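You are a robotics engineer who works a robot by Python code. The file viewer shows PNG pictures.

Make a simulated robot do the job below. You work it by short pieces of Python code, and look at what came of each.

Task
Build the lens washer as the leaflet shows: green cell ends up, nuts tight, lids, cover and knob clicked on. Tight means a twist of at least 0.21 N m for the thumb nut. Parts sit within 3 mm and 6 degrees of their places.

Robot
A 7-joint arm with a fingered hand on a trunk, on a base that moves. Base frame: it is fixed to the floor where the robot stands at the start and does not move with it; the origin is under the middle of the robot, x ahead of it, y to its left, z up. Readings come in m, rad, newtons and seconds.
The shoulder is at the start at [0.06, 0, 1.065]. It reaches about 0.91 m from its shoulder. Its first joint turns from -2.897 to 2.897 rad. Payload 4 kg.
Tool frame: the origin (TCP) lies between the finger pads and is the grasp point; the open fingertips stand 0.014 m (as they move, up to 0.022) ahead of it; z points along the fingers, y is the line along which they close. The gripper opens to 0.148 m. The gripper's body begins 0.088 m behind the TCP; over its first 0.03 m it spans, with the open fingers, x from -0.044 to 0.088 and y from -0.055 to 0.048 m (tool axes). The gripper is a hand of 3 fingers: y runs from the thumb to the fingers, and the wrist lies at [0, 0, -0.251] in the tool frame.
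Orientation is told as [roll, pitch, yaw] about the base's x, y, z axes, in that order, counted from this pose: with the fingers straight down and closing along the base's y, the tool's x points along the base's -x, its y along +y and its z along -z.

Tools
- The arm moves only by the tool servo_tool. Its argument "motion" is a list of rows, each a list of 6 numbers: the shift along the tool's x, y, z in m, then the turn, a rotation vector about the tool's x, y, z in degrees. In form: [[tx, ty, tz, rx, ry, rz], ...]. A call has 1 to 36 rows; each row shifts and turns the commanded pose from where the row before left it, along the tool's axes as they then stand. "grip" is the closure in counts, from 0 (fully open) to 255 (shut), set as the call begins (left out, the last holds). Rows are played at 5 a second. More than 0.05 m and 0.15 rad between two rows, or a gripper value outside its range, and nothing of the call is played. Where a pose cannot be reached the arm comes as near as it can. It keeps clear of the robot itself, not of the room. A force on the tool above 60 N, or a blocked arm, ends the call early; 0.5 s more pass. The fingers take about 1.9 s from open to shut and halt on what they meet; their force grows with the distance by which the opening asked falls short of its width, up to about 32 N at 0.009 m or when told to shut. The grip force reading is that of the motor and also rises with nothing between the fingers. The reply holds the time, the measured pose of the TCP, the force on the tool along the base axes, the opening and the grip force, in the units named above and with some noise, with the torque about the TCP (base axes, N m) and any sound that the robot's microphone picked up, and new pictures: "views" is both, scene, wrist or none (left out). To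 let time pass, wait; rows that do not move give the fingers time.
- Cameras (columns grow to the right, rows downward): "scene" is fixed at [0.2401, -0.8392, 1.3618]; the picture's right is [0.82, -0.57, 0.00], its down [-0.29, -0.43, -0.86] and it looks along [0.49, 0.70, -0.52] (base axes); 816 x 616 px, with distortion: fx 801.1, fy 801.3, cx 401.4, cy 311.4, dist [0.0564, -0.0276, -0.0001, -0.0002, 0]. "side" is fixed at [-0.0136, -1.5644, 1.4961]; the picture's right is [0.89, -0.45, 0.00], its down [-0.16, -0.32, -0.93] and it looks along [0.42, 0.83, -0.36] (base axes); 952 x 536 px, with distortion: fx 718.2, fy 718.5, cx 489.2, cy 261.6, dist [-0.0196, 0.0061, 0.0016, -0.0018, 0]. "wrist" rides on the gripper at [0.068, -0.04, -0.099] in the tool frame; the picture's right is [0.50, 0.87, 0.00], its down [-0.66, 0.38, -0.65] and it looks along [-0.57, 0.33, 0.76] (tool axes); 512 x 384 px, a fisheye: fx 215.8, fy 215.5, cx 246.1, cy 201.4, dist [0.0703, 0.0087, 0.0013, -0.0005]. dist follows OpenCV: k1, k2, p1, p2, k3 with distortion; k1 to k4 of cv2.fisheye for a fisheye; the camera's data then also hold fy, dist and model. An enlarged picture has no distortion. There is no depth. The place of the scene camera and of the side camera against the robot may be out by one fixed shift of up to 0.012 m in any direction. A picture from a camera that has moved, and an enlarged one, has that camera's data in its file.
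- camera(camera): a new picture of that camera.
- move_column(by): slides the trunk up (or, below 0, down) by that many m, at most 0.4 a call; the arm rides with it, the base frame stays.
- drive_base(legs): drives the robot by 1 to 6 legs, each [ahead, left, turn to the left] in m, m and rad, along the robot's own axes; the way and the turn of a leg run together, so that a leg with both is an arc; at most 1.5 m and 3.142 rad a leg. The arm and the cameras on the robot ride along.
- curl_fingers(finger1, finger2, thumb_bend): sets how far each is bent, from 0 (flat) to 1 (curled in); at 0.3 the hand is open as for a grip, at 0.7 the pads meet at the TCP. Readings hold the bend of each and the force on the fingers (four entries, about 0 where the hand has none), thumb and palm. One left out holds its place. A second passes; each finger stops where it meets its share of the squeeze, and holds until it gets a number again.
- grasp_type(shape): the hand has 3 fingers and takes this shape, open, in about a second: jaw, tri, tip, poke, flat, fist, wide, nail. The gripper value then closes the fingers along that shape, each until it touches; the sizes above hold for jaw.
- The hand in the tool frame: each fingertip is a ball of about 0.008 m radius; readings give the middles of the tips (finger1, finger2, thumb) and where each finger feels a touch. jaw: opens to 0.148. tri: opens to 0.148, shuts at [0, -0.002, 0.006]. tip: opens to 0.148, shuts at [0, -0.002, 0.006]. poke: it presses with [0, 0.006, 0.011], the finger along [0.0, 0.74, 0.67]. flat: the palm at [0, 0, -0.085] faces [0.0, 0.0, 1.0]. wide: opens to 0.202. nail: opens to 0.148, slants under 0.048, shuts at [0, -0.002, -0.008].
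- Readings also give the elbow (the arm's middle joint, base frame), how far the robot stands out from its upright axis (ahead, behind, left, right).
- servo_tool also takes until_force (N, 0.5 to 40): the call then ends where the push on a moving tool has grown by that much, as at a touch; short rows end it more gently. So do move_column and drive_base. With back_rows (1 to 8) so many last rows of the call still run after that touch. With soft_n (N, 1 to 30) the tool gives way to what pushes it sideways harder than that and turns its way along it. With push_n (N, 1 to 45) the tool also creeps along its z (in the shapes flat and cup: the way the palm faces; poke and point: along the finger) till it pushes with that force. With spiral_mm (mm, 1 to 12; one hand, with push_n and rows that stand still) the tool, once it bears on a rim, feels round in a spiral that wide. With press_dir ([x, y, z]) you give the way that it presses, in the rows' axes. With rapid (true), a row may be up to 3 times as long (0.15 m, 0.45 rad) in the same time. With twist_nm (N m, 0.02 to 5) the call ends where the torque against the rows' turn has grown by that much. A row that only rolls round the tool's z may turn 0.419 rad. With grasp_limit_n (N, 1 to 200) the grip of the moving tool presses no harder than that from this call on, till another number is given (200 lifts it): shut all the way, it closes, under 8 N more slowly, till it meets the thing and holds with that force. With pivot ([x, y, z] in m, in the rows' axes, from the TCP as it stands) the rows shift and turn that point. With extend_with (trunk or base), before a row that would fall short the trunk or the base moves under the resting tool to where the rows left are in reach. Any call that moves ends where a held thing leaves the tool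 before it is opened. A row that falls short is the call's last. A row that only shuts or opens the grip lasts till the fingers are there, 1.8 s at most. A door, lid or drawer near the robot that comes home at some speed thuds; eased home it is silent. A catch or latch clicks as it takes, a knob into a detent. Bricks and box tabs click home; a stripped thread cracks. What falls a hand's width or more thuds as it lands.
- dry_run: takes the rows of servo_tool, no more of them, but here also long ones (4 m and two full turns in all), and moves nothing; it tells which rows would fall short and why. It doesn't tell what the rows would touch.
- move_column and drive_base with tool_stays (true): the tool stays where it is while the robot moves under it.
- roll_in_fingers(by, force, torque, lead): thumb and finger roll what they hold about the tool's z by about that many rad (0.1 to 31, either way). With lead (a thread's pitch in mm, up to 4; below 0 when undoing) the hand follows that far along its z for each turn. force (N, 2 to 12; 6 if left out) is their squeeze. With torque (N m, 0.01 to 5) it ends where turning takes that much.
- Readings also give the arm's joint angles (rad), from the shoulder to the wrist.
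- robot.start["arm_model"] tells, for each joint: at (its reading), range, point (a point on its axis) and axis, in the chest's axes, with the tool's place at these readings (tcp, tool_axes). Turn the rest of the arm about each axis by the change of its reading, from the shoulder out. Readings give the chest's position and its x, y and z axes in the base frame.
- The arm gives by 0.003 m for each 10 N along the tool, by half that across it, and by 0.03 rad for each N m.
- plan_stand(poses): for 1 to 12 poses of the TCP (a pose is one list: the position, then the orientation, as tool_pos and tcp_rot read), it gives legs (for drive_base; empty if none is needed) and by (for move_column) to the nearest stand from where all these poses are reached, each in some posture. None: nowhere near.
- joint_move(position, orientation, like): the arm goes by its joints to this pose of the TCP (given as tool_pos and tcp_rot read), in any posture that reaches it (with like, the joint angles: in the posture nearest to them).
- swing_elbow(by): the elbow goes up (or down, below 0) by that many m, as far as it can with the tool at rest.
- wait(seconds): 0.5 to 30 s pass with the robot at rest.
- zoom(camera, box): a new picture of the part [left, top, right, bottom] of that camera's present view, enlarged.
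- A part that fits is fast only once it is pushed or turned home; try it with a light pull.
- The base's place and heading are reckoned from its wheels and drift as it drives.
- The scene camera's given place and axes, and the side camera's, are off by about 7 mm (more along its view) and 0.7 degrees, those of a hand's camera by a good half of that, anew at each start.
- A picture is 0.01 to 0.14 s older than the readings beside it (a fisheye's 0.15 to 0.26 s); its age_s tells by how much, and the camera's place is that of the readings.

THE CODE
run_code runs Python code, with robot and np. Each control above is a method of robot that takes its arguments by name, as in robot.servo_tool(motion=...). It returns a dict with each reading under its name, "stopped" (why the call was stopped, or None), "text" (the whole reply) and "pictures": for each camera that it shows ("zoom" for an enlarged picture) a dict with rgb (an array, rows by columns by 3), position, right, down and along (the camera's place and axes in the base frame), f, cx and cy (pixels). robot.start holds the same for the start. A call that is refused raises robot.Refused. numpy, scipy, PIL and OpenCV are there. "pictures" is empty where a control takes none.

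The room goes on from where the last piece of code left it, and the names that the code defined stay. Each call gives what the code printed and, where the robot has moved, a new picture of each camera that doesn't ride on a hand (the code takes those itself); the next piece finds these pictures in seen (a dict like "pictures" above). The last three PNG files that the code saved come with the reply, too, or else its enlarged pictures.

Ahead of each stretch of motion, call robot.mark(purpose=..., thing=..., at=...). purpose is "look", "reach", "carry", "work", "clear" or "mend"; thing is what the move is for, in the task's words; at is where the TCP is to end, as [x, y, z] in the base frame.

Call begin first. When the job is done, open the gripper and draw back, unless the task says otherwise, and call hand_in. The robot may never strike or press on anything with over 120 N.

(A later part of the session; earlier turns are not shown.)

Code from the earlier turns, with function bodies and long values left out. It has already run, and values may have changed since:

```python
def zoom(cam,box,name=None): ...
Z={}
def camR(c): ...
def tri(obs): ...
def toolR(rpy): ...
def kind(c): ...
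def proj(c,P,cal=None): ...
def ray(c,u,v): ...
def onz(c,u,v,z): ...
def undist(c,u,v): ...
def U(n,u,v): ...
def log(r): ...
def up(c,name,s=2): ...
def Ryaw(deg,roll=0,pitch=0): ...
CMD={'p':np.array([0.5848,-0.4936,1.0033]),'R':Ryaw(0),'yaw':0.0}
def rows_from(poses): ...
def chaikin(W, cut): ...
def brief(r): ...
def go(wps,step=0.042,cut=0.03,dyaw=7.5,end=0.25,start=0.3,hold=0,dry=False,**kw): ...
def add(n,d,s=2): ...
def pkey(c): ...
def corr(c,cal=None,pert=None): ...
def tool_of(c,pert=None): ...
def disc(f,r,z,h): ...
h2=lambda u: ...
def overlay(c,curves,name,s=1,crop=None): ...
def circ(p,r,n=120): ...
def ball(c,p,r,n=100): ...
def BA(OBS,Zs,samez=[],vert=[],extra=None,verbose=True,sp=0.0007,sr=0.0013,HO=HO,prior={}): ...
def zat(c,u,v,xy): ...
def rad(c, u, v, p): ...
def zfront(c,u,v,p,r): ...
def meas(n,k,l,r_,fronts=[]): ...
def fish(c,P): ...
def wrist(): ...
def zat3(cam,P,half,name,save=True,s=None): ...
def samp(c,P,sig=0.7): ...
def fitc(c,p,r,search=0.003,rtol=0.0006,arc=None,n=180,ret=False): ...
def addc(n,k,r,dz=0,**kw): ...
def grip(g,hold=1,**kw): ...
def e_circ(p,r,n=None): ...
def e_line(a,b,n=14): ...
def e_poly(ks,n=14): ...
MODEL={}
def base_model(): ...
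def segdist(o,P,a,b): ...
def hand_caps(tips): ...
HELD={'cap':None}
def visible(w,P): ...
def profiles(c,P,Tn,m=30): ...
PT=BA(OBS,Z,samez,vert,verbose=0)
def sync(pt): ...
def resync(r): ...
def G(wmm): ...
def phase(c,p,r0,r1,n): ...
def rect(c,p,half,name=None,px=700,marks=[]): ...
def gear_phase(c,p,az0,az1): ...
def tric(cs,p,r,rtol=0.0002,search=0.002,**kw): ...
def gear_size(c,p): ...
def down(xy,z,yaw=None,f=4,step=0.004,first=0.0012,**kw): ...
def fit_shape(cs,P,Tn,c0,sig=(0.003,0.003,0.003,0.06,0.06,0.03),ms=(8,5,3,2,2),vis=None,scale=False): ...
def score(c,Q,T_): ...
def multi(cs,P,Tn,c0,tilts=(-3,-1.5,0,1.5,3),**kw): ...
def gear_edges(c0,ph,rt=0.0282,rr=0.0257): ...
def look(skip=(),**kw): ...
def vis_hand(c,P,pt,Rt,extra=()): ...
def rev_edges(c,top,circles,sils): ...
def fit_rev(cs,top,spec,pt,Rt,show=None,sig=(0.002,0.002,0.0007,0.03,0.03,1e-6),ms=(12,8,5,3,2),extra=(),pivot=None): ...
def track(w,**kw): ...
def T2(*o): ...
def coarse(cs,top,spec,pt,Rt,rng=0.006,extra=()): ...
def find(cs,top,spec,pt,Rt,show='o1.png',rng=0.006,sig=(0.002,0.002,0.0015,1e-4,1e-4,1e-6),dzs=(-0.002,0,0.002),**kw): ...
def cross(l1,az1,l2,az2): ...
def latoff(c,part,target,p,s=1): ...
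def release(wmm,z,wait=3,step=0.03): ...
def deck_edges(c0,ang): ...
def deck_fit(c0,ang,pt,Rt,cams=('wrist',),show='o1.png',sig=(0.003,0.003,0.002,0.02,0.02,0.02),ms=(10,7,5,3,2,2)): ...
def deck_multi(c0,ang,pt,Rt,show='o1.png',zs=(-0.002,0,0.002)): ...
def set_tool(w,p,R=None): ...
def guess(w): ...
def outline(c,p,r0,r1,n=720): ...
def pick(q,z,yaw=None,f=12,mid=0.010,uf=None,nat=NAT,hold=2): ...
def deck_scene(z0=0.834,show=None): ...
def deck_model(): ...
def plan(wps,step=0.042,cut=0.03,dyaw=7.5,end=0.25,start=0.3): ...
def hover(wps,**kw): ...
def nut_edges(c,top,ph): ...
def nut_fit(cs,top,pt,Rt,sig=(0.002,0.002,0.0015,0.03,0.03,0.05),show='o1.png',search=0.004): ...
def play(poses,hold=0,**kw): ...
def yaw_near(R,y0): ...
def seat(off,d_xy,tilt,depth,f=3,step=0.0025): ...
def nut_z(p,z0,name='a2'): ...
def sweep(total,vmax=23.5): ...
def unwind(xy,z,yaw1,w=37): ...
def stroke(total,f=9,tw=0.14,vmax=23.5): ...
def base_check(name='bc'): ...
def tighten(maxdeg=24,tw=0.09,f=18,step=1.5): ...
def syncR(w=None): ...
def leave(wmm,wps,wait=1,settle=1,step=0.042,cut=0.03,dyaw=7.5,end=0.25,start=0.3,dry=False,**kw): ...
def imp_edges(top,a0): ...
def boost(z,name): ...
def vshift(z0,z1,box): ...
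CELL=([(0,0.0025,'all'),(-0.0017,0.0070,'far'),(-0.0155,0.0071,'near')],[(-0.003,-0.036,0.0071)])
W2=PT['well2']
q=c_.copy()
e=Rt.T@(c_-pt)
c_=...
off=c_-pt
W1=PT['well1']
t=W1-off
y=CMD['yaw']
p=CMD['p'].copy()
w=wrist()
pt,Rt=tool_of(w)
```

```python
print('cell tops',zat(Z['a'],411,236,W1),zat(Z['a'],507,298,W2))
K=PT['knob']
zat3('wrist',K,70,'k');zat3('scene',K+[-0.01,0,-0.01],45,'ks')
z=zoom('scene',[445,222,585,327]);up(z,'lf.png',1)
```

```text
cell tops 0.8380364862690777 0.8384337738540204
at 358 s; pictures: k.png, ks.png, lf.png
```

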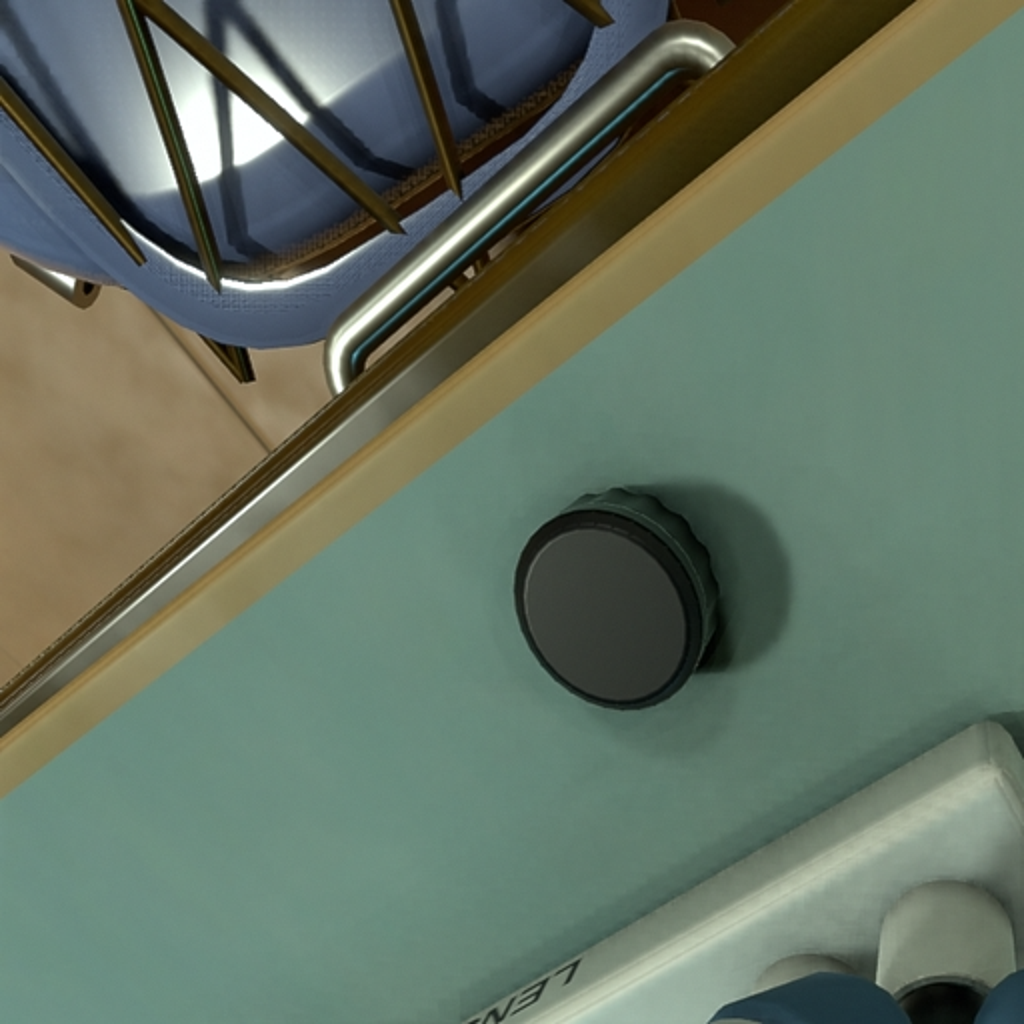

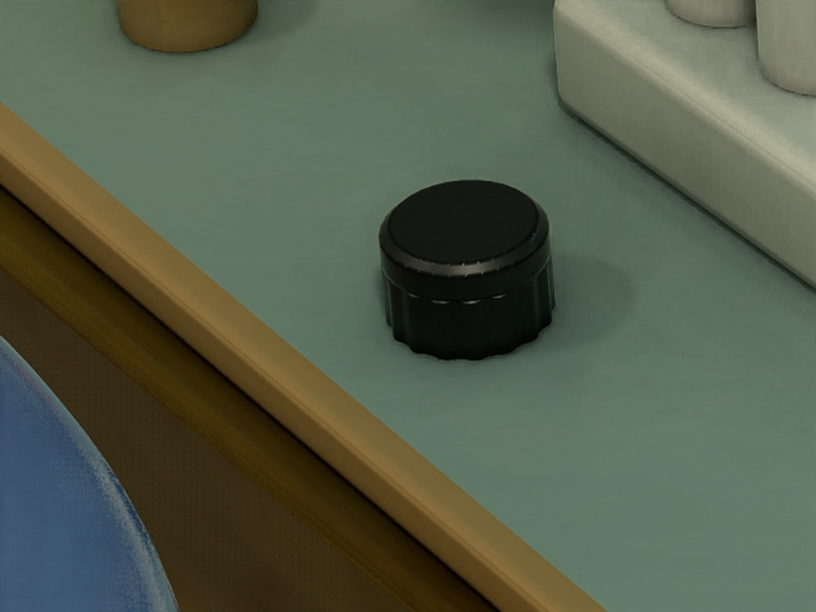

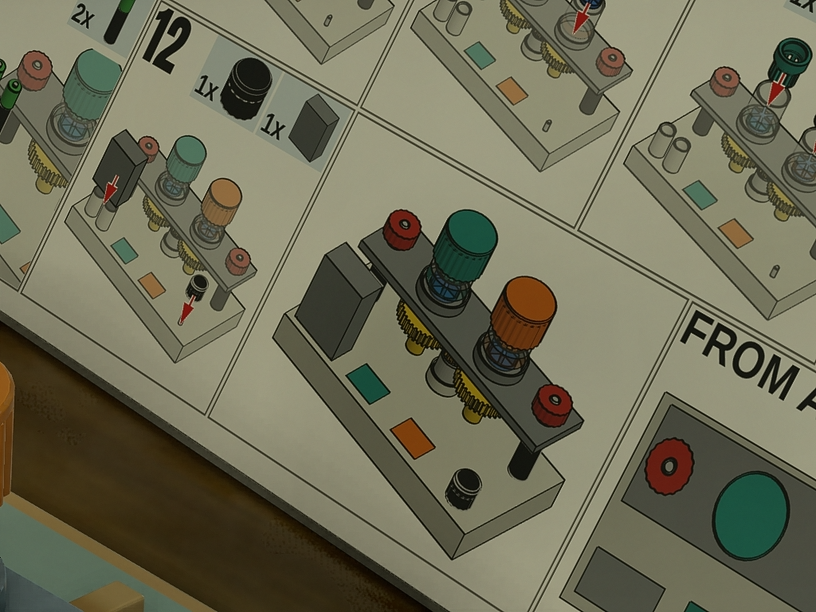

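```python
kw_=onz(Z['k'],h2(605),h2(615),0.7824);print(kw_)
v=np.array([np.cos(np.radians(6.7)),np.sin(np.radians(6.7)),0])
print('rim foot (wrist)',[np.round((onz(Z['k'],h2(a),h2(b),0.7665)-kw_)*1000,1) for a,b in[(300,570),(520,400),(760,215)]])
print('base foot',[np.round((onz(Z['k'],h2(a),h2(b),0.7665)-kw_)@v*1000,1) for a,b in[(800,820),(600,938)]])
for z in (0.7665,0.769,0.7715,0.774): print(z,[np.round((onz(Z['ks'],a,b,z)-K)*1000,1) for a,b in[(130,210),(400,440)]])
```

```text
[ 0.6006 -0.05    0.7824]
rim foot (wrist) [array([-19.6, -41.3, -15.9]), array([-23.4,  -1.1, -15.9]), array([-26.8,  35.7, -15.9])]
base foot [np.float64(39.8), np.float64(39.9)]
0.7665 [array([-28.7,  51.8, -15.9]), array([-22.2, -21.4, -15.9])]
0.769 [array([-30.1,  48.3, -13.4]), array([-23.6, -24.6, -13.4])]
0.7715 [array([-31.5,  44.8, -10.9]), array([-25. , -27.8, -10.9])]
0.774 [array([-32.9,  41.3,  -8.4]), array([-26.4, -31. ,  -8.4])]
at 358 s; pictures: none, as the robot has not moved
```

```python
sync([0.6580,-0.0279,0.8382]);p=CMD['p'].copy();y=CMD['yaw']
robot.mark(purpose='clear',thing='cell',at=[p[0],p[1],0.87])
release(21,0.870,wait=1,step=0.02)
MODEL.pop('well1',None)
q=PT['knob']
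robot.mark(purpose='reach',thing='knob',at=[q[0],q[1],0.786])
hover([[p[0]-0.008,p[1]-0.003,0.874,y],[q[0],q[1],0.872,-83.3],[q[0],q[1],0.812,-83.3]],cut=0.02,grip=G(34))
w=wrist()
try: track(w,keys=['L','R','efL','efR'])
except Exception as e: print(e);guess(w)
pt,Rt=tool_of(w)
zat3('wrist',q-[0,0,0.006],45,'b');zat3('scene',q-[0,0,0.0],35,'a',save=False)
KNOB=([(0,0.0105,'all'),(-0.0013,0.012,'all'),(-0.0057,0.012,'near')],[(-0.002,-0.014,0.0119)])
c_,Rg=find([Z['b']],q,KNOB,pt,Rt,dzs=(0,),rng=0.004,sig=(0.002,0.002,0.001,1e-4,1e-4,1e-6),show='o2.png')
c2,Rg=find([Z['b'],Z['a']],q,KNOB,pt,Rt,dzs=(0,),rng=0.003,sig=(0.002,0.002,0.001,1e-4,1e-4,1e-6))
```

```text
t 360.4 pos [0.6583, -0.0283, 0.8696] err [ 0.3 -0.4 -0.4] rot [ -0.23  -0.11 -53.34] F [-0.1, 0.3, -0.7] T [-0.01, 0.01, -0.04] w 0.021 ff 0.0 [0.0, 0.0, 0.0, 0.0, 0.0, 0.1] stop None
    ["joints allow a turn about the tool's z of: [4.189, -3.84]"]
t 363.0 pos [0.6013, -0.051, 0.8109] err [ 0.2  0.4 -1.1] rot [  0.    -0.23 -83.48] F [-0.9, 1.0, 0.0] T [-0.01, 0.02, -0.02] w 0.0346 ff 0.1 [0.0, 0.0, 0.0, 0.0, 0.0, 0.0] stop None
    ["joints allow a turn about the tool's z of: [3.665, -4.538]"]
W86 cam-tool minus cmd [ 0.6  1.  -1.4] [-3.1 -0.  -1.2]
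track ['L 42/42'] 
   tool [ 0.6015 -0.0518  0.8117] minus cmd [ 0.38 -0.38 -0.3 ] rot [-0.1  0.   0.6] pert [-0.2 -1.3  1.1 -0.6 -0.4 -1.1]
     dz 0 [0.78 0.71 0.04] score 0.564
   shape: shift [ 0.   -0.   -0.01] rot deg [-0. -0. -0.] scale -0.0000 inl 0.76
   found [ 0.6019 -0.0507  0.7824] vs start [0.78 0.71 0.03] vs tool [  0.4    1.09 -29.32]
     dz 0 [ 0.66  0.82 -0.05] score 0.997
   shape: shift [ 0. -0.  0.] rot deg [-0.  0.  0.] scale -0.0000 inl 0.61
   found [ 0.6018 -0.0506  0.7823] vs start [ 0.67  0.81 -0.05] vs tool [  0.29   1.2  -29.4 ]
at 363 s; pictures: scene, side, b.png, o2.png, o1.png
```

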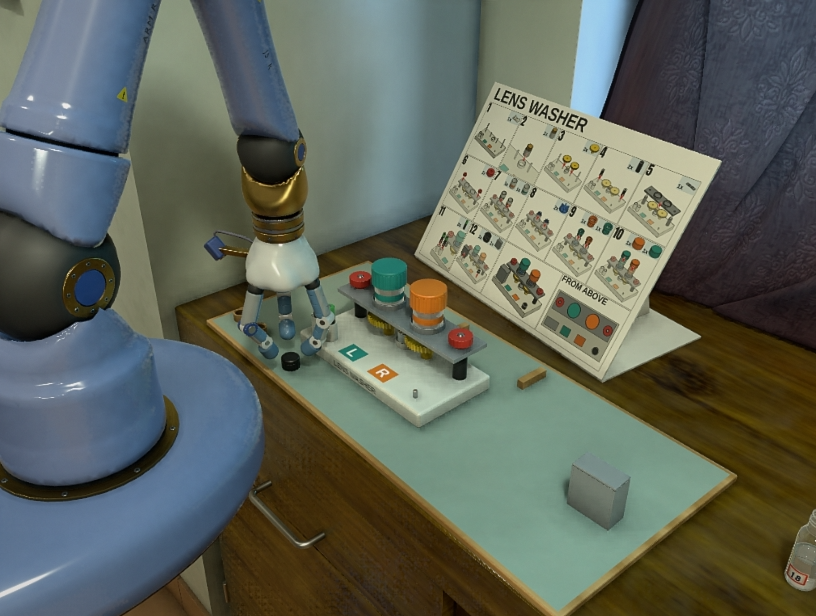

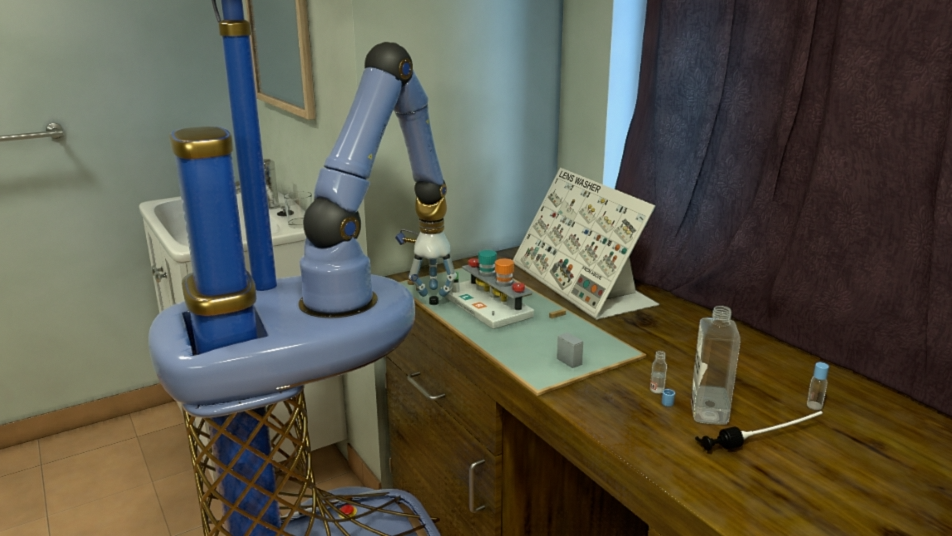

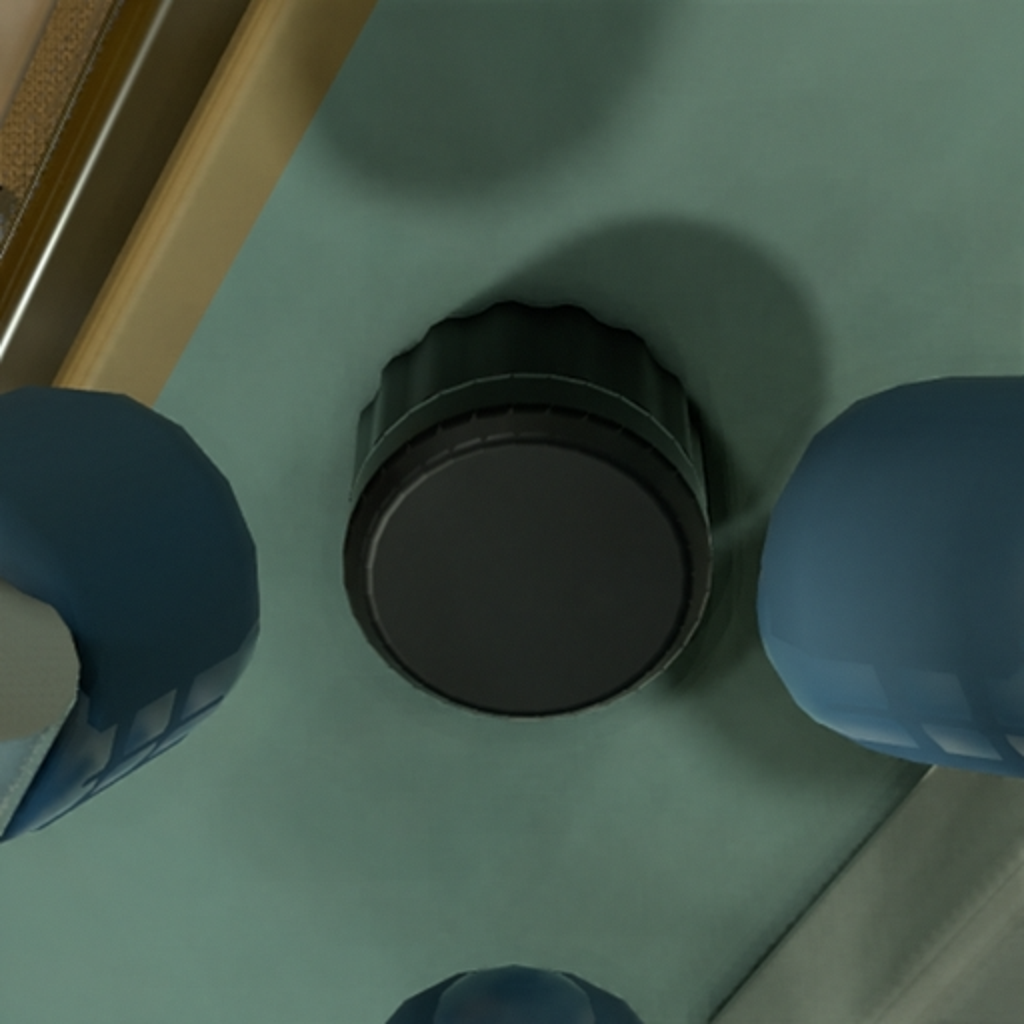

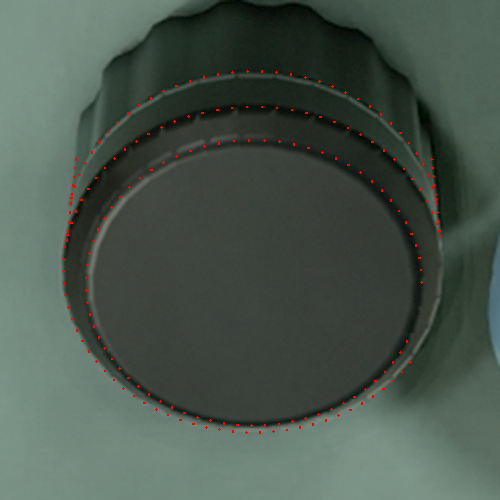

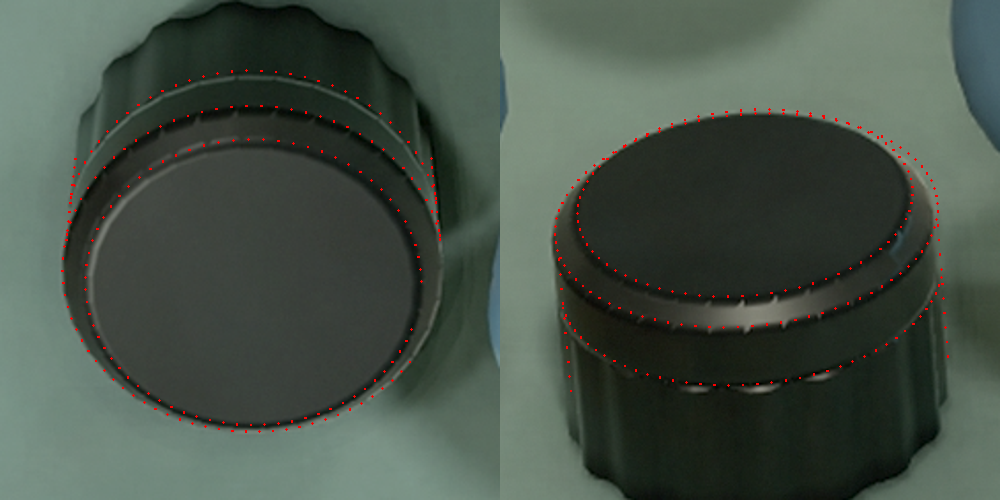

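```python
q=c_.copy();sync(q-(c_-pt));y=CMD['yaw']
t=q-Ryaw(y)@np.array([0,0.0004,0]);t[:2]=CMD['p'][:2]+0.8*(t[:2]-CMD['p'][:2])
r=go([[t[0],t[1],CMD['p'][2]-0.007,y],[t[0],t[1],q[2]+0.005,y]],step=0.008,cut=0.004,end=0.15,start=0.4)
r=grip(255,hold=2,grasp_limit_n=16)
w=wrist();guess(w);pt,Rt=tool_of(w);zat3('wrist',q-[0,0,0.006],55,'b',save=False);zat3('scene',q-[0,0,0.0],35,'a')
c_,Rg=find([Z['b']],q,KNOB,pt,Rt,dzs=(0,0.0015),rng=0.003,sig=(0.002,0.002,0.001,1e-4,1e-4,1e-6));print(Rt.T@(c_-pt)*1000)
```

```text
t 364.6 pos [0.6018, -0.0501, 0.7859] err [ 0.3  0.8 -1.5] rot [  0.    -0.23 -83.48] F [-0.3, 0.1, 1.0] T [-0.01, 0.0, 0.01] w 0.0346 ff 0.0 [0.0, 0.0, 0.0, 0.0, 0.0, 0.0] stop None
    ["joints allow a turn about the tool's z of: [3.665, -4.538]"]
t 366.0 pos [0.6017, -0.0501, 0.7859] err [ 0.2  0.8 -1.5] rot [  0.    -0.23 -83.48] F [0.4, 0.8, 0.0] T [-0.03, 0.01, 0.0] w 0.0212 ff 15.8 [14.4, 13.6, 0.0, 0.0, 13.9, 0.0] stop None
    ['mean force: [0.19, -0.06, 0.32]', 'touch: [[0.0099, 0.0066, 0.005], [-0.0102, 0.0051, 0.0054], [0.0005, -0.012, 0.0046]]', "joints allow a turn about the tool's z of: [3.665, -4.538]"]
   tips r [17.5 17.1 16.5] z [5.4 5.  5.4] centre [0.19 0.52] dia 18.1
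W87 cam-tool minus cmd [-1.5  0.5 -1.7] [-2.1  0.1 -1.2]
     dz 0 [-0.45 -0.01  0.53] score 0.607
     dz 0.0015 [-0.6   0.16  0.83] score 0.606
   shape: shift [-0.07  0.07  0.13] rot deg [ 0.  0. -0.] scale 0.0000 inl 0.91
   found [ 0.6014 -0.0506  0.783 ] vs start [-0.53  0.06  0.66] vs tool [ 0.53 -0.37 -3.97]
[-0.4186  0.4857  3.9687]
at 366 s; pictures: scene, side, a.png, o1.png
```

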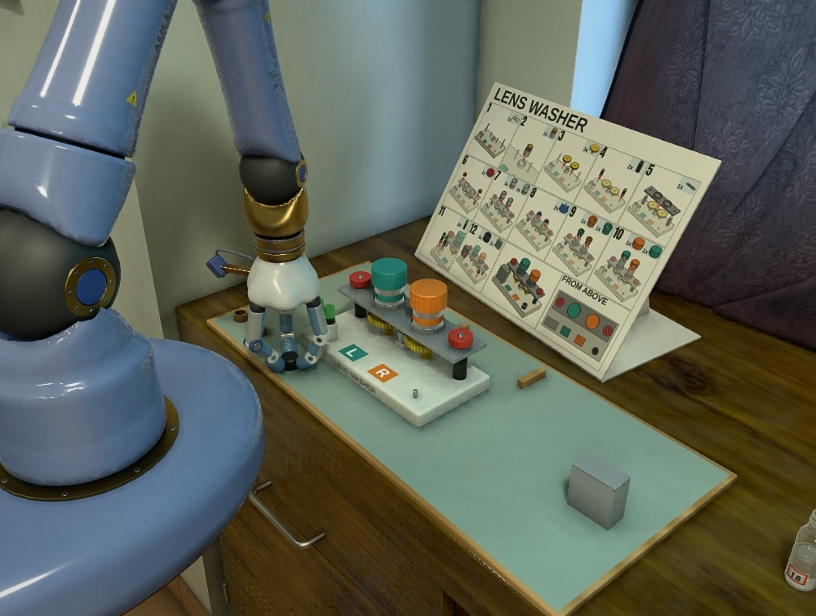

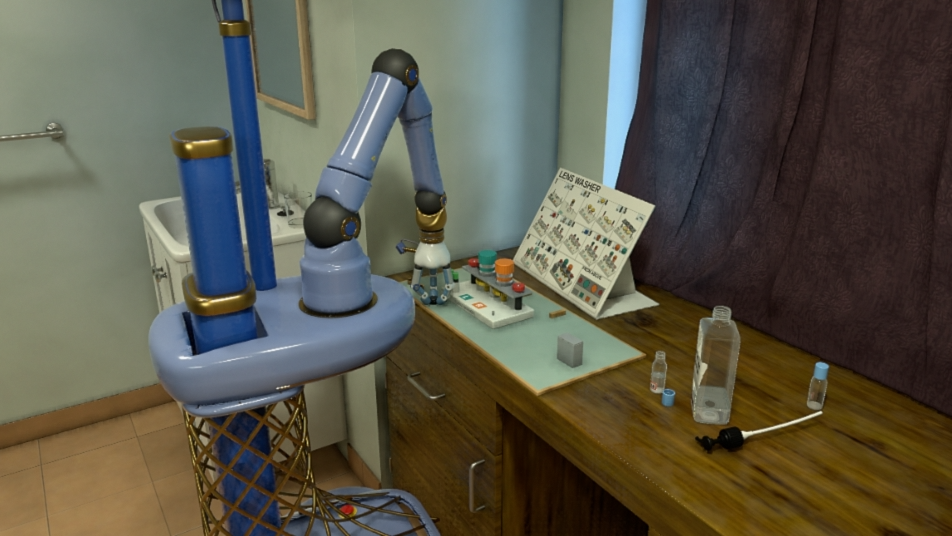

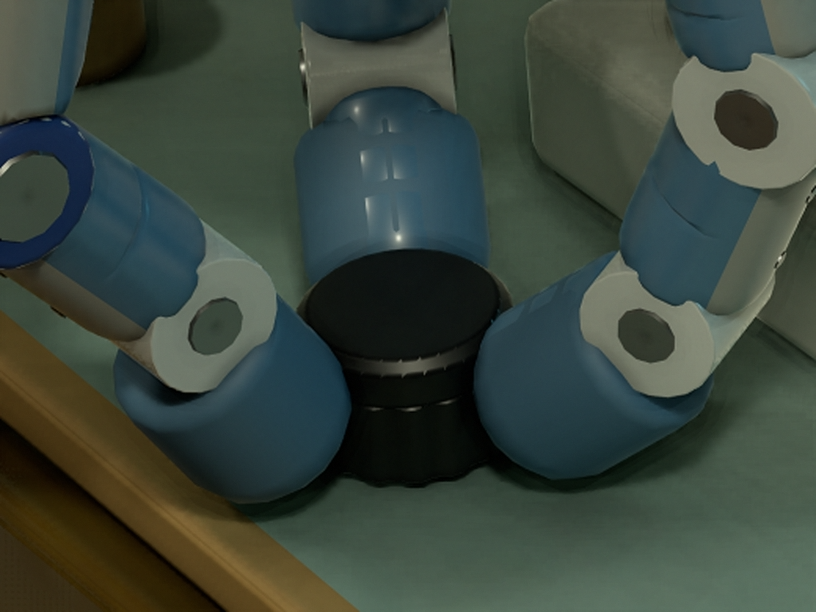

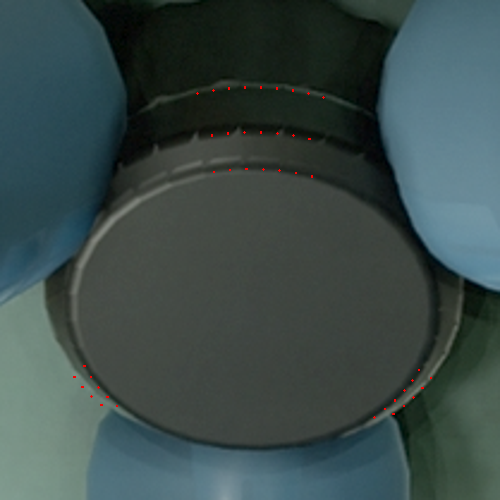

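```python
off=c_-pt;HELD['cap']=(np.array([0,0,0.006]),np.array([0,0,0.016]),0.0135)
PIN=PT['pin'];t=PIN-off;sync([0.6013,-0.0507,0.7868]);p=CMD['p'].copy();y=CMD['yaw']
robot.mark(purpose='carry',thing='knob',at=[t[0],t[1],0.808])
hover([[p[0],p[1],0.835,y],[0.622,-0.15,0.85,y],[t[0],t[1],0.85,y],[t[0],t[1],0.8285,y]],start=0.2,cut=0.025,step=0.036)
w=wrist();track(w,keys=['L','R','efL','efR','endR']);pt,Rt=tool_of(w)
zat3('wrist',PIN+[0,0,0.006],45,'b');zat3('scene',PIN+[0,0,0.010],32,'a')
```

```text
t 369.3 pos [0.6801, -0.2193, 0.8273] err [-0.1 -1.4 -1.2] rot [  0.    -0.23 -83.48] F [-0.2, 0.2, 0.3] T [0.0, -0.01, 0.0] w 0.0207 ff 16.5 [13.4, 13.3, 0.1, 0.0, 13.9, 0.0] stop None
    ['touch: [[0.0105, 0.0053, 0.005], [-0.01, 0.0045, 0.0052], [-0.0004, -0.0126, 0.0042]]', "joints allow a turn about the tool's z of: [4.189, -3.84]"]
W88 cam-tool minus cmd [-0.9 -0.6 -1.2] [-0.8  0.4  0.3]
track ['L 31/37', 'R 45/56', 'efR 6/8', 'endR 5/11'] 
   tool [ 0.6804 -0.2193  0.8282] minus cmd [ 0.17 -1.46 -0.3 ] rot [1.  0.2 1.9] pert [ 1.1 -0.6  0.7 -1.8 -0.6 -1.2]
at 369 s; pictures: scene, side, b.png, a.png
```

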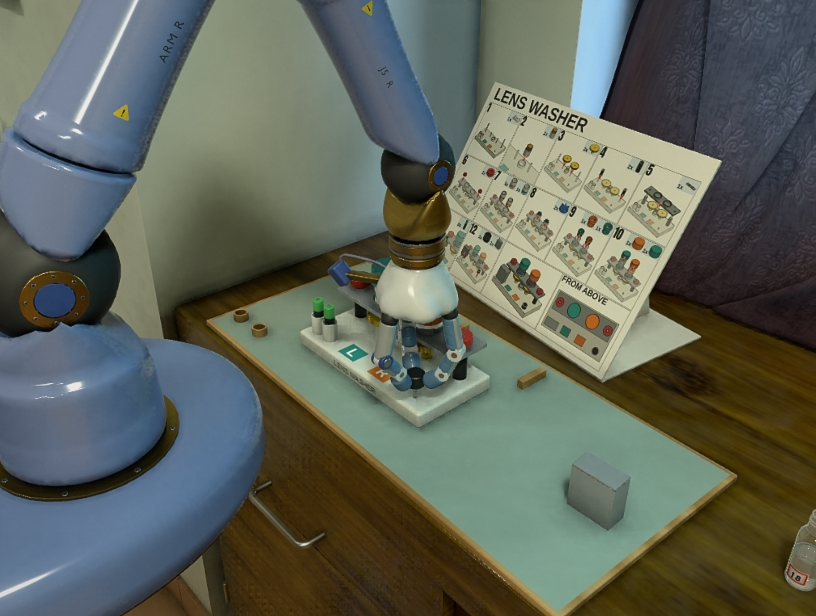

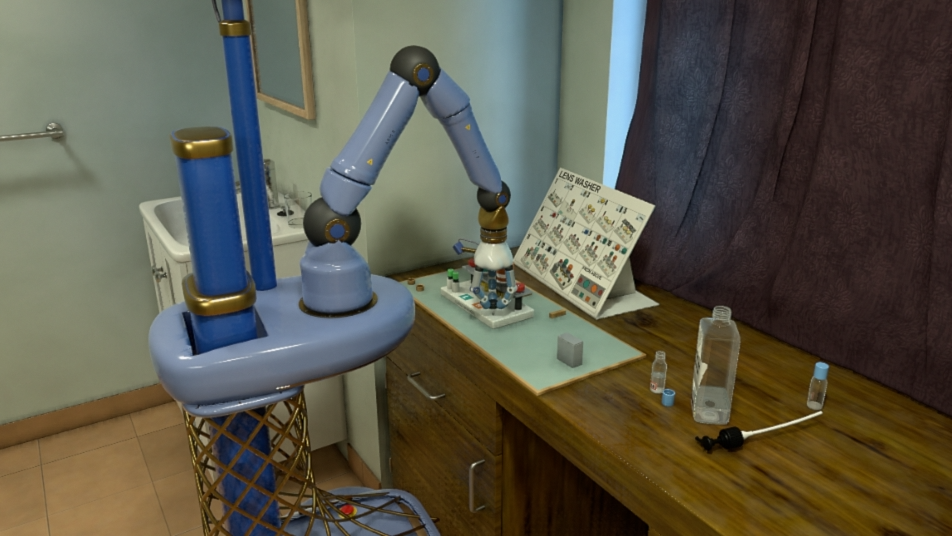

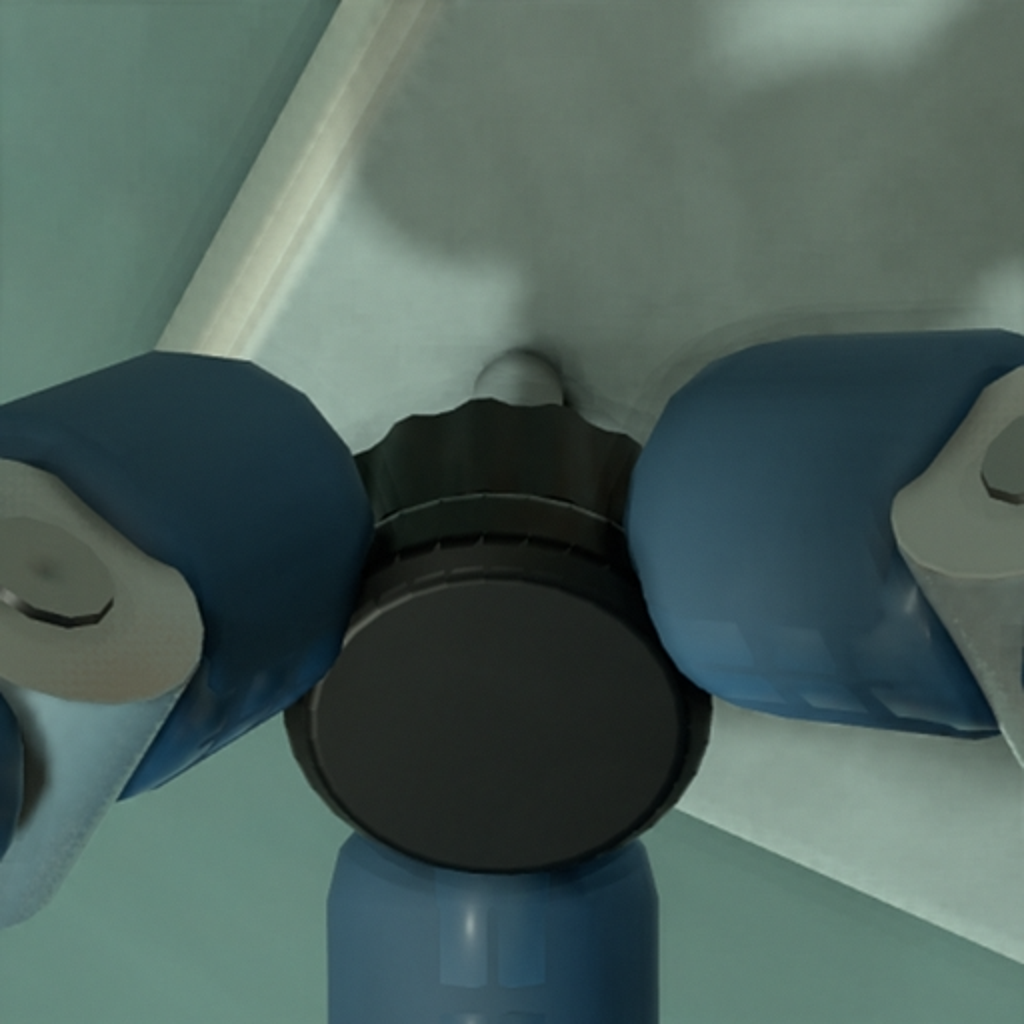

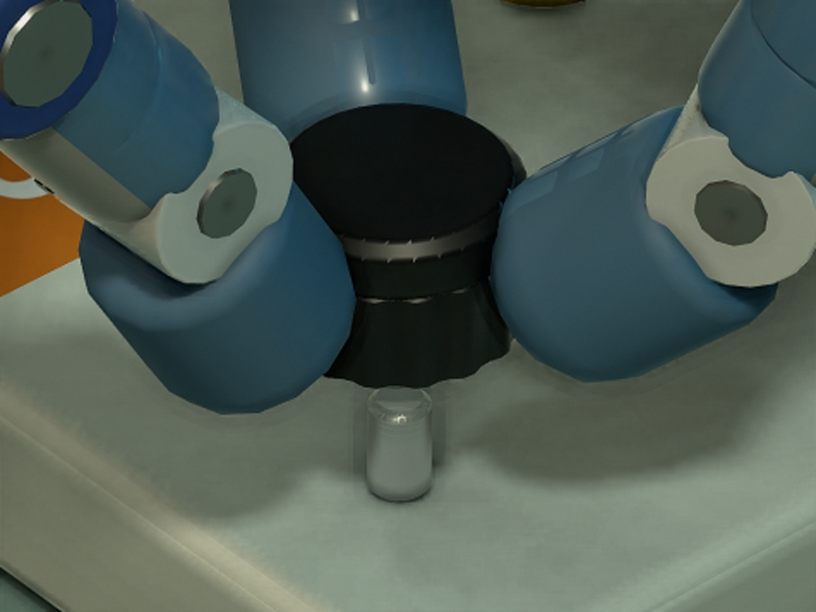

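```python
cb,Rg=find([Z['b']],pt+off,KNOB,pt,Rt,dzs=(0,),rng=0.001,sig=(0.002,0.002,0.001,1e-4,1e-4,1e-6),show='o2.png')
cs_,Rg=find([Z['a']],cb,KNOB,pt,Rt,dzs=(0,),rng=0.002,sig=(0.002,0.002,0.0003,1e-4,1e-4,1e-6))
l2,a2=latoff(Z['b'],[(284,712),(712,712)],[(474,392),(564,392)],PIN,2)
uv=proj(Z['a'],cs_[None])[0];l1,a1=latoff(Z['a'],[tuple(uv)],[(367,460),(432,460)],PIN)
print(uv,l1,a1,l2,a2,cross(l1,a1,l2,a2)*1000,(cb-PIN)*1000,(cs_-PIN)*1000)
print('pin foot',fitc(Z['b'],np.r_[PIN[:2],0.7885],0.003,0.002,0,arc=(60,190)) if True else 0)
```

```text
dz 0 [-0.78  0.82  0.19] score 0.568
   shape: shift [-0.03  0.06  0.09] rot deg [0. 0. 0.] scale 0.0000 inl 0.82
   found [ 0.6801 -0.2188  0.8245] vs start [-0.81  0.87  0.28] vs tool [-0.28  0.5  -3.69]
     dz 0 [-0.72  0.07  0.01] score 0.592
   shape: shift [ 0.01 -0.01  0.01] rot deg [ 0. -0. -0.] scale 0.0000 inl 0.86
   found [ 0.6794 -0.2188  0.8245] vs start [-0.71  0.06  0.02] vs tool [-1.    0.57 -3.67]
[396.5274 169.4418] -0.0006159589970341506 -35.50037254085189 0.001203144156963101 -143.23983404974078 [-1.1206 -0.5103] [-0.6399 -0.5848 26.4166] [-1.354  -0.521  26.4352]
pin foot (array([ 0.6807, -0.2176,  0.7885]), np.float64(0.003), np.float64(0.8888888888888888))
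at 369 s; pictures: o2.png, o1.png
```

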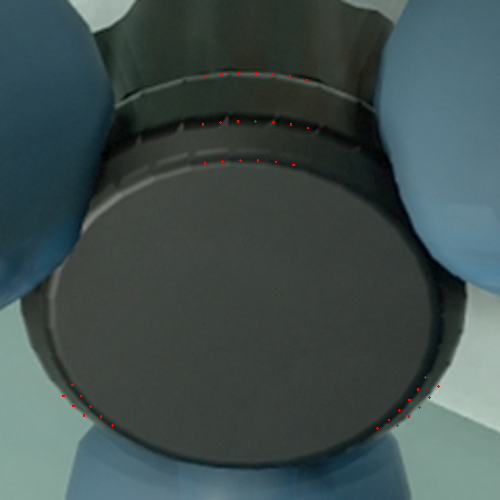

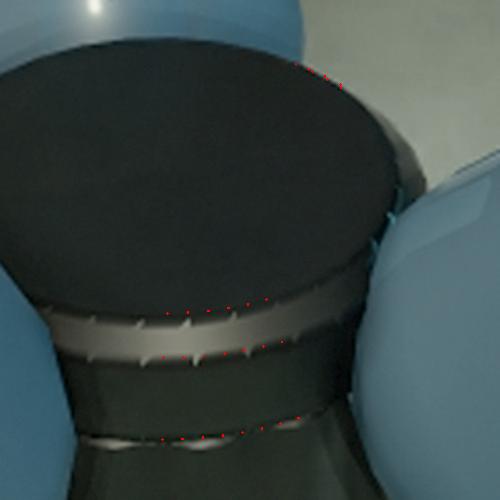

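```python
ref=dict(pt=pt.copy(),off=np.array([-0.0009,-0.0008]))
p=CMD['p'].copy();d=np.array([0.0007,0.0006,0])
r=play([(p+d*0.6+[0,0,-0.0018],CMD['R']),(p+d+[0,0,-0.0045],CMD['R']),(p+d+[0,0,-0.0068],CMD['R']),(p+d+[0,0,-0.0078],CMD['R'])])
Z['a0']=Z['a']
w=wrist();track(w,keys=['L','R','efL','efR','endR']);pt,Rt=tool_of(w)
zat3('wrist',PIN+[0,0,0.006],45,'b');zat3('scene',PIN+[0,0,0.010],32,'a')
print('moved',(pt-ref['pt'])*1000,'offset now',(ref['off']+(pt-ref['pt'])[:2])*1000)
```

```text
t 370.4 pos [0.6818, -0.217, 0.8213] err [0.9 0.3 0.6] rot [  0.    -0.23 -83.48] F [-0.1, 0.1, 1.2] T [0.02, -0.01, -0.02] w 0.0207 ff 15.7 [13.4, 13.3, 0.0, 0.0, 13.7, 0.1] stop None
    ['touch: [[0.0116, 0.0055, 0.0044], [-0.0104, 0.0049, 0.0055], [-0.0001, -0.0118, 0.0055]]', "joints allow a turn about the tool's z of: [4.189, -3.84]"]
W89 cam-tool minus cmd [-0.9  0.3  1.1] [-3.2 -1.  -2.8]
track ['L 33/37', 'R 36/56', 'efR 5/9', 'endR 2/11'] 
   tool [ 0.6806 -0.2177  0.8213] minus cmd [-0.34 -0.36  0.58] rot [-0.2 -0.2  0.3] pert [ 0.6 -0.6 -0.6 -0.6  0.3  0.3]
moved [ 0.1852  1.6947 -6.916 ] offset now [-0.7148  0.8947]
at 370 s; pictures: scene, side, b.png, a.png
```

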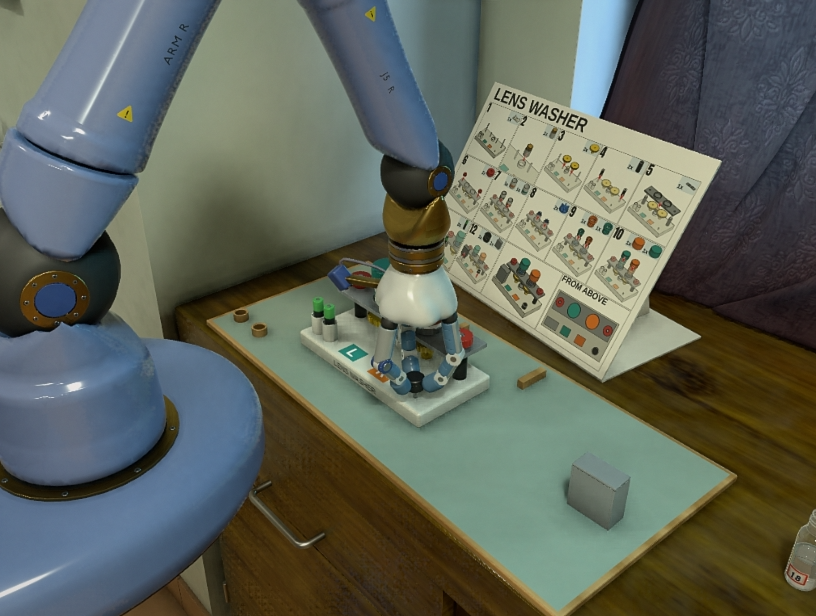

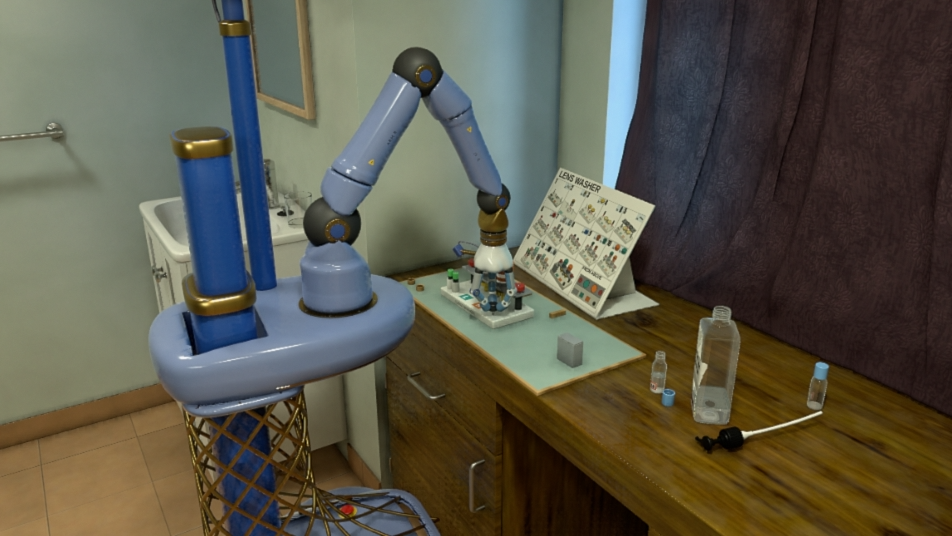

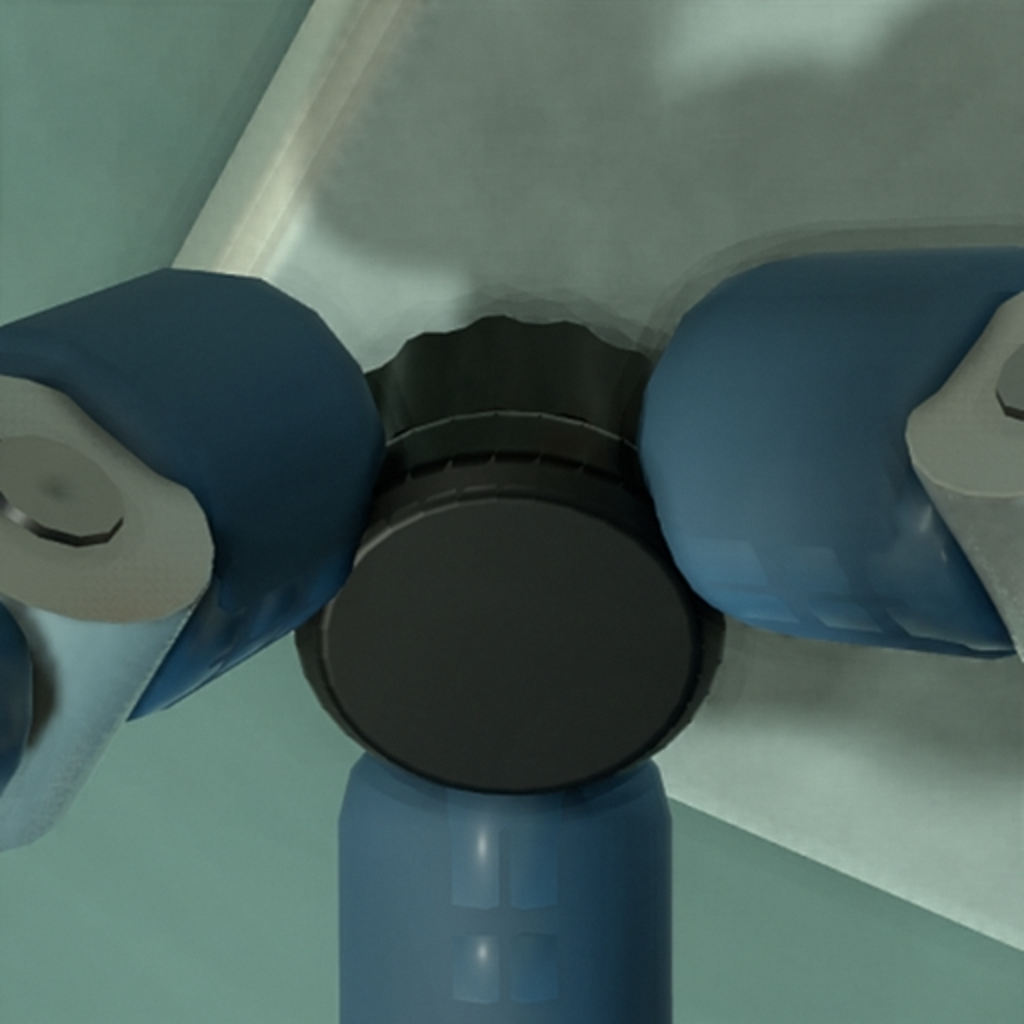

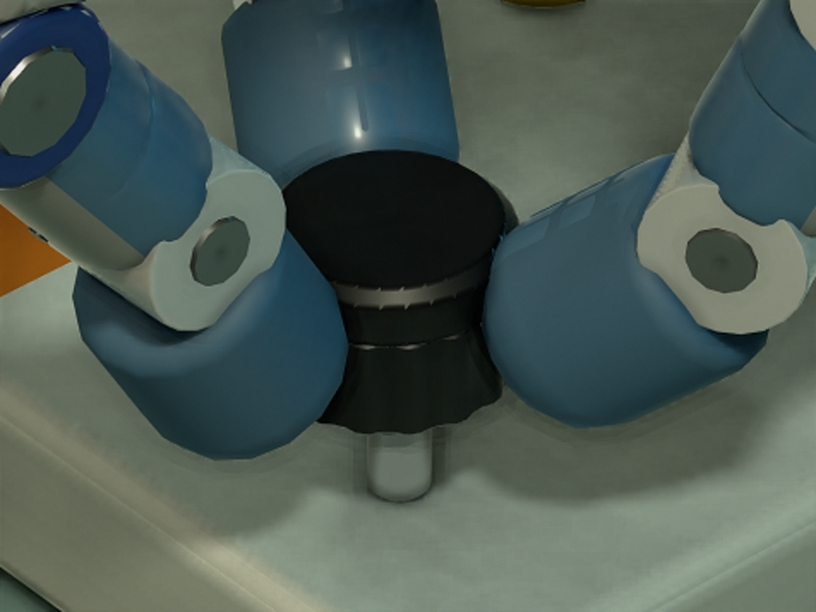

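```python
p=CMD['p'].copy();d=np.array([0.0006,-0.0007,0])
r=play([(p+d*0.6+[0,0,-0.0008],CMD['R']),(p+d+[0,0,-0.0016],CMD['R']),(p+d+[0,0,-0.0022],CMD['R'])])
Z['a1']=Z['a']
w=wrist();track(w,keys=['L','R','efL','efR','endR']);pt,Rt=tool_of(w)
zat3('scene',PIN+[0,0,0.010],32,'a')
print('moved',(pt-ref['pt'])*1000,'offset now',(ref['off']+(pt-ref['pt'])[:2])*1000)
```

```text
t 371.1 pos [0.6814, -0.2175, 0.8191] err [-0.1  0.5  0.6] rot [  0.    -0.23 -83.48] F [0.3, -0.2, 0.9] T [0.03, 0.01, 0.03] w 0.0207 ff 15.7 [13.5, 13.4, 0.1, 0.0, 13.8, 0.0] stop None
    ['touch: [[0.0114, 0.0043, 0.0046], [-0.0101, 0.0048, 0.0051], [0.0003, -0.0119, 0.0043]]', "joints allow a turn about the tool's z of: [4.189, -3.84]"]
W90 cam-tool minus cmd [-0.8  1.1  0.2] [-2.4 -1.4 -2.4]
track ['L 31/35', 'R 37/56', 'efR 5/10', 'endR 4/11'] 
   tool [ 0.6819 -0.2183  0.8191] minus cmd [ 0.37 -0.33  0.56] rot [ 0.1 -0.6  0.6] pert [ 1.2 -1.3  0.3 -1.1  0.4  0.2]
moved [ 1.4943  1.0309 -9.1419] offset now [0.5943 0.2309]
at 371 s; pictures: scene, side, a.png
```

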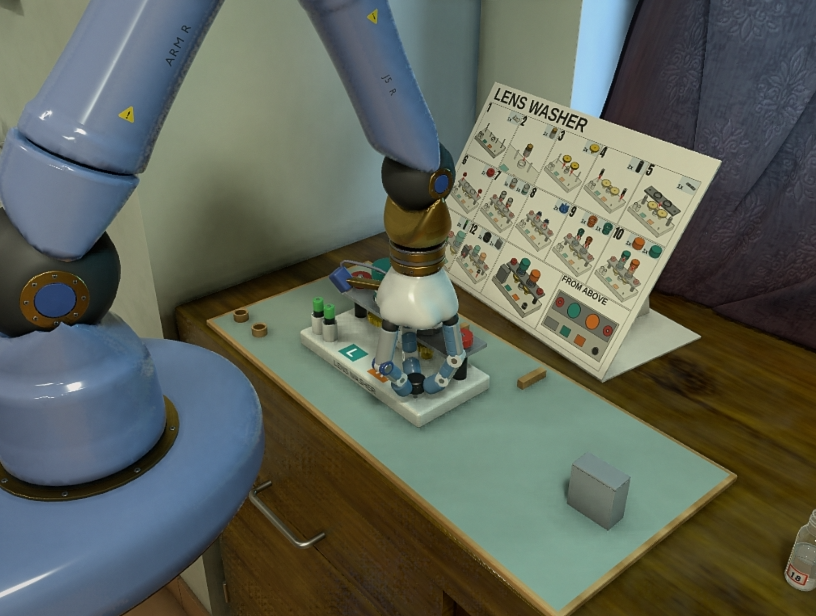

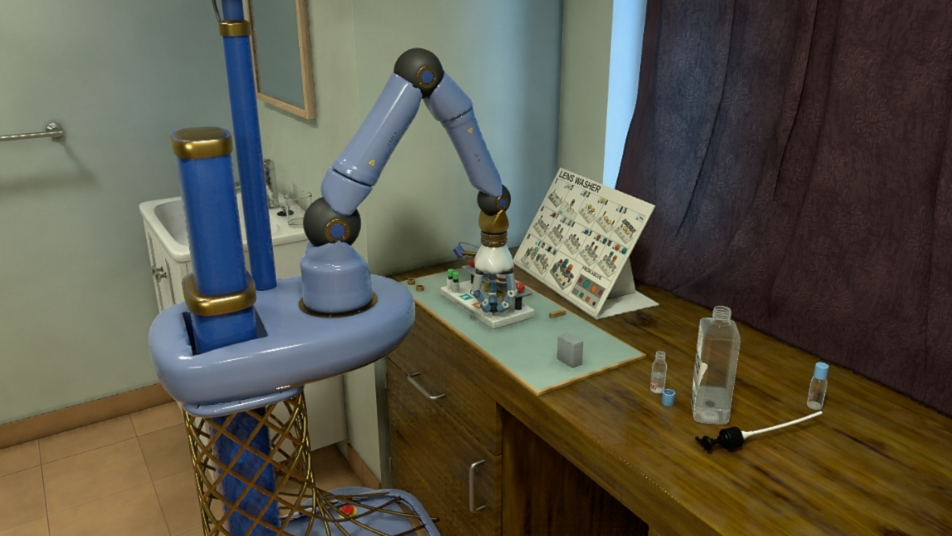

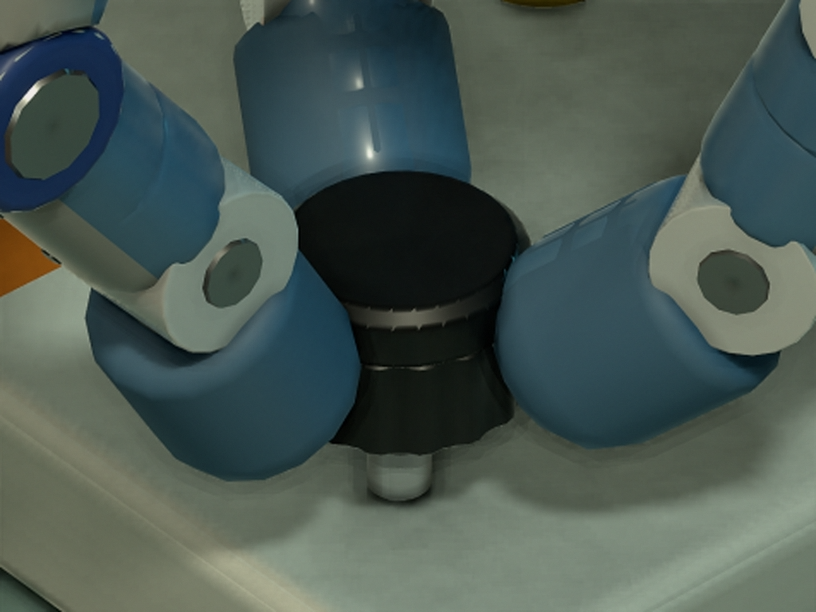

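```python
p=CMD['p'].copy()
r=play([(p-[0,0,z],CMD['R']) for z in (0.001,0.0025,0.0045,0.007,0.0095,0.0115,0.013,0.0145)],until_force=4)
if r['stopped']: CMD['p'][2]=r['tool_pos'][2]+0.0005
Z['a1']=Z['a'];zat3('scene',PIN+[0,0,0.010],32,'a')
print('knob top z',zat(Z['a1'],403,239,PIN))
```

```text
t 373.3 pos [0.6817, -0.2186, 0.8081] err [ 0.2 -0.6  4.1] rot [  0.    -0.23 -83.48] F [0.9, 0.0, 0.9] T [0.02, 0.02, 0.0] w 0.022 ff 16.3 [13.4, 14.9, 0.0, 0.0, 15.5, 0.1] stop stopped in row 8: the force on the tool changed by as much as was asked; the commanded pose now lies on the row's line, as far along as the tool got
    ['touch: [[0.0113, 0.0063, 0.0056], [-0.0107, 0.005, 0.0048], [-0.0008, -0.0126, 0.0049]]', "joints allow a turn about the tool's z of: [4.189, -3.84]", 'heard: snap', "stopped in row 8: the force on the tool changed by as much as was asked; the commanded pose now lies on the row's line, as far along as the tool got"]
knob top z 0.8159179508500144
at 373 s; pictures: scene, side, a.png
```

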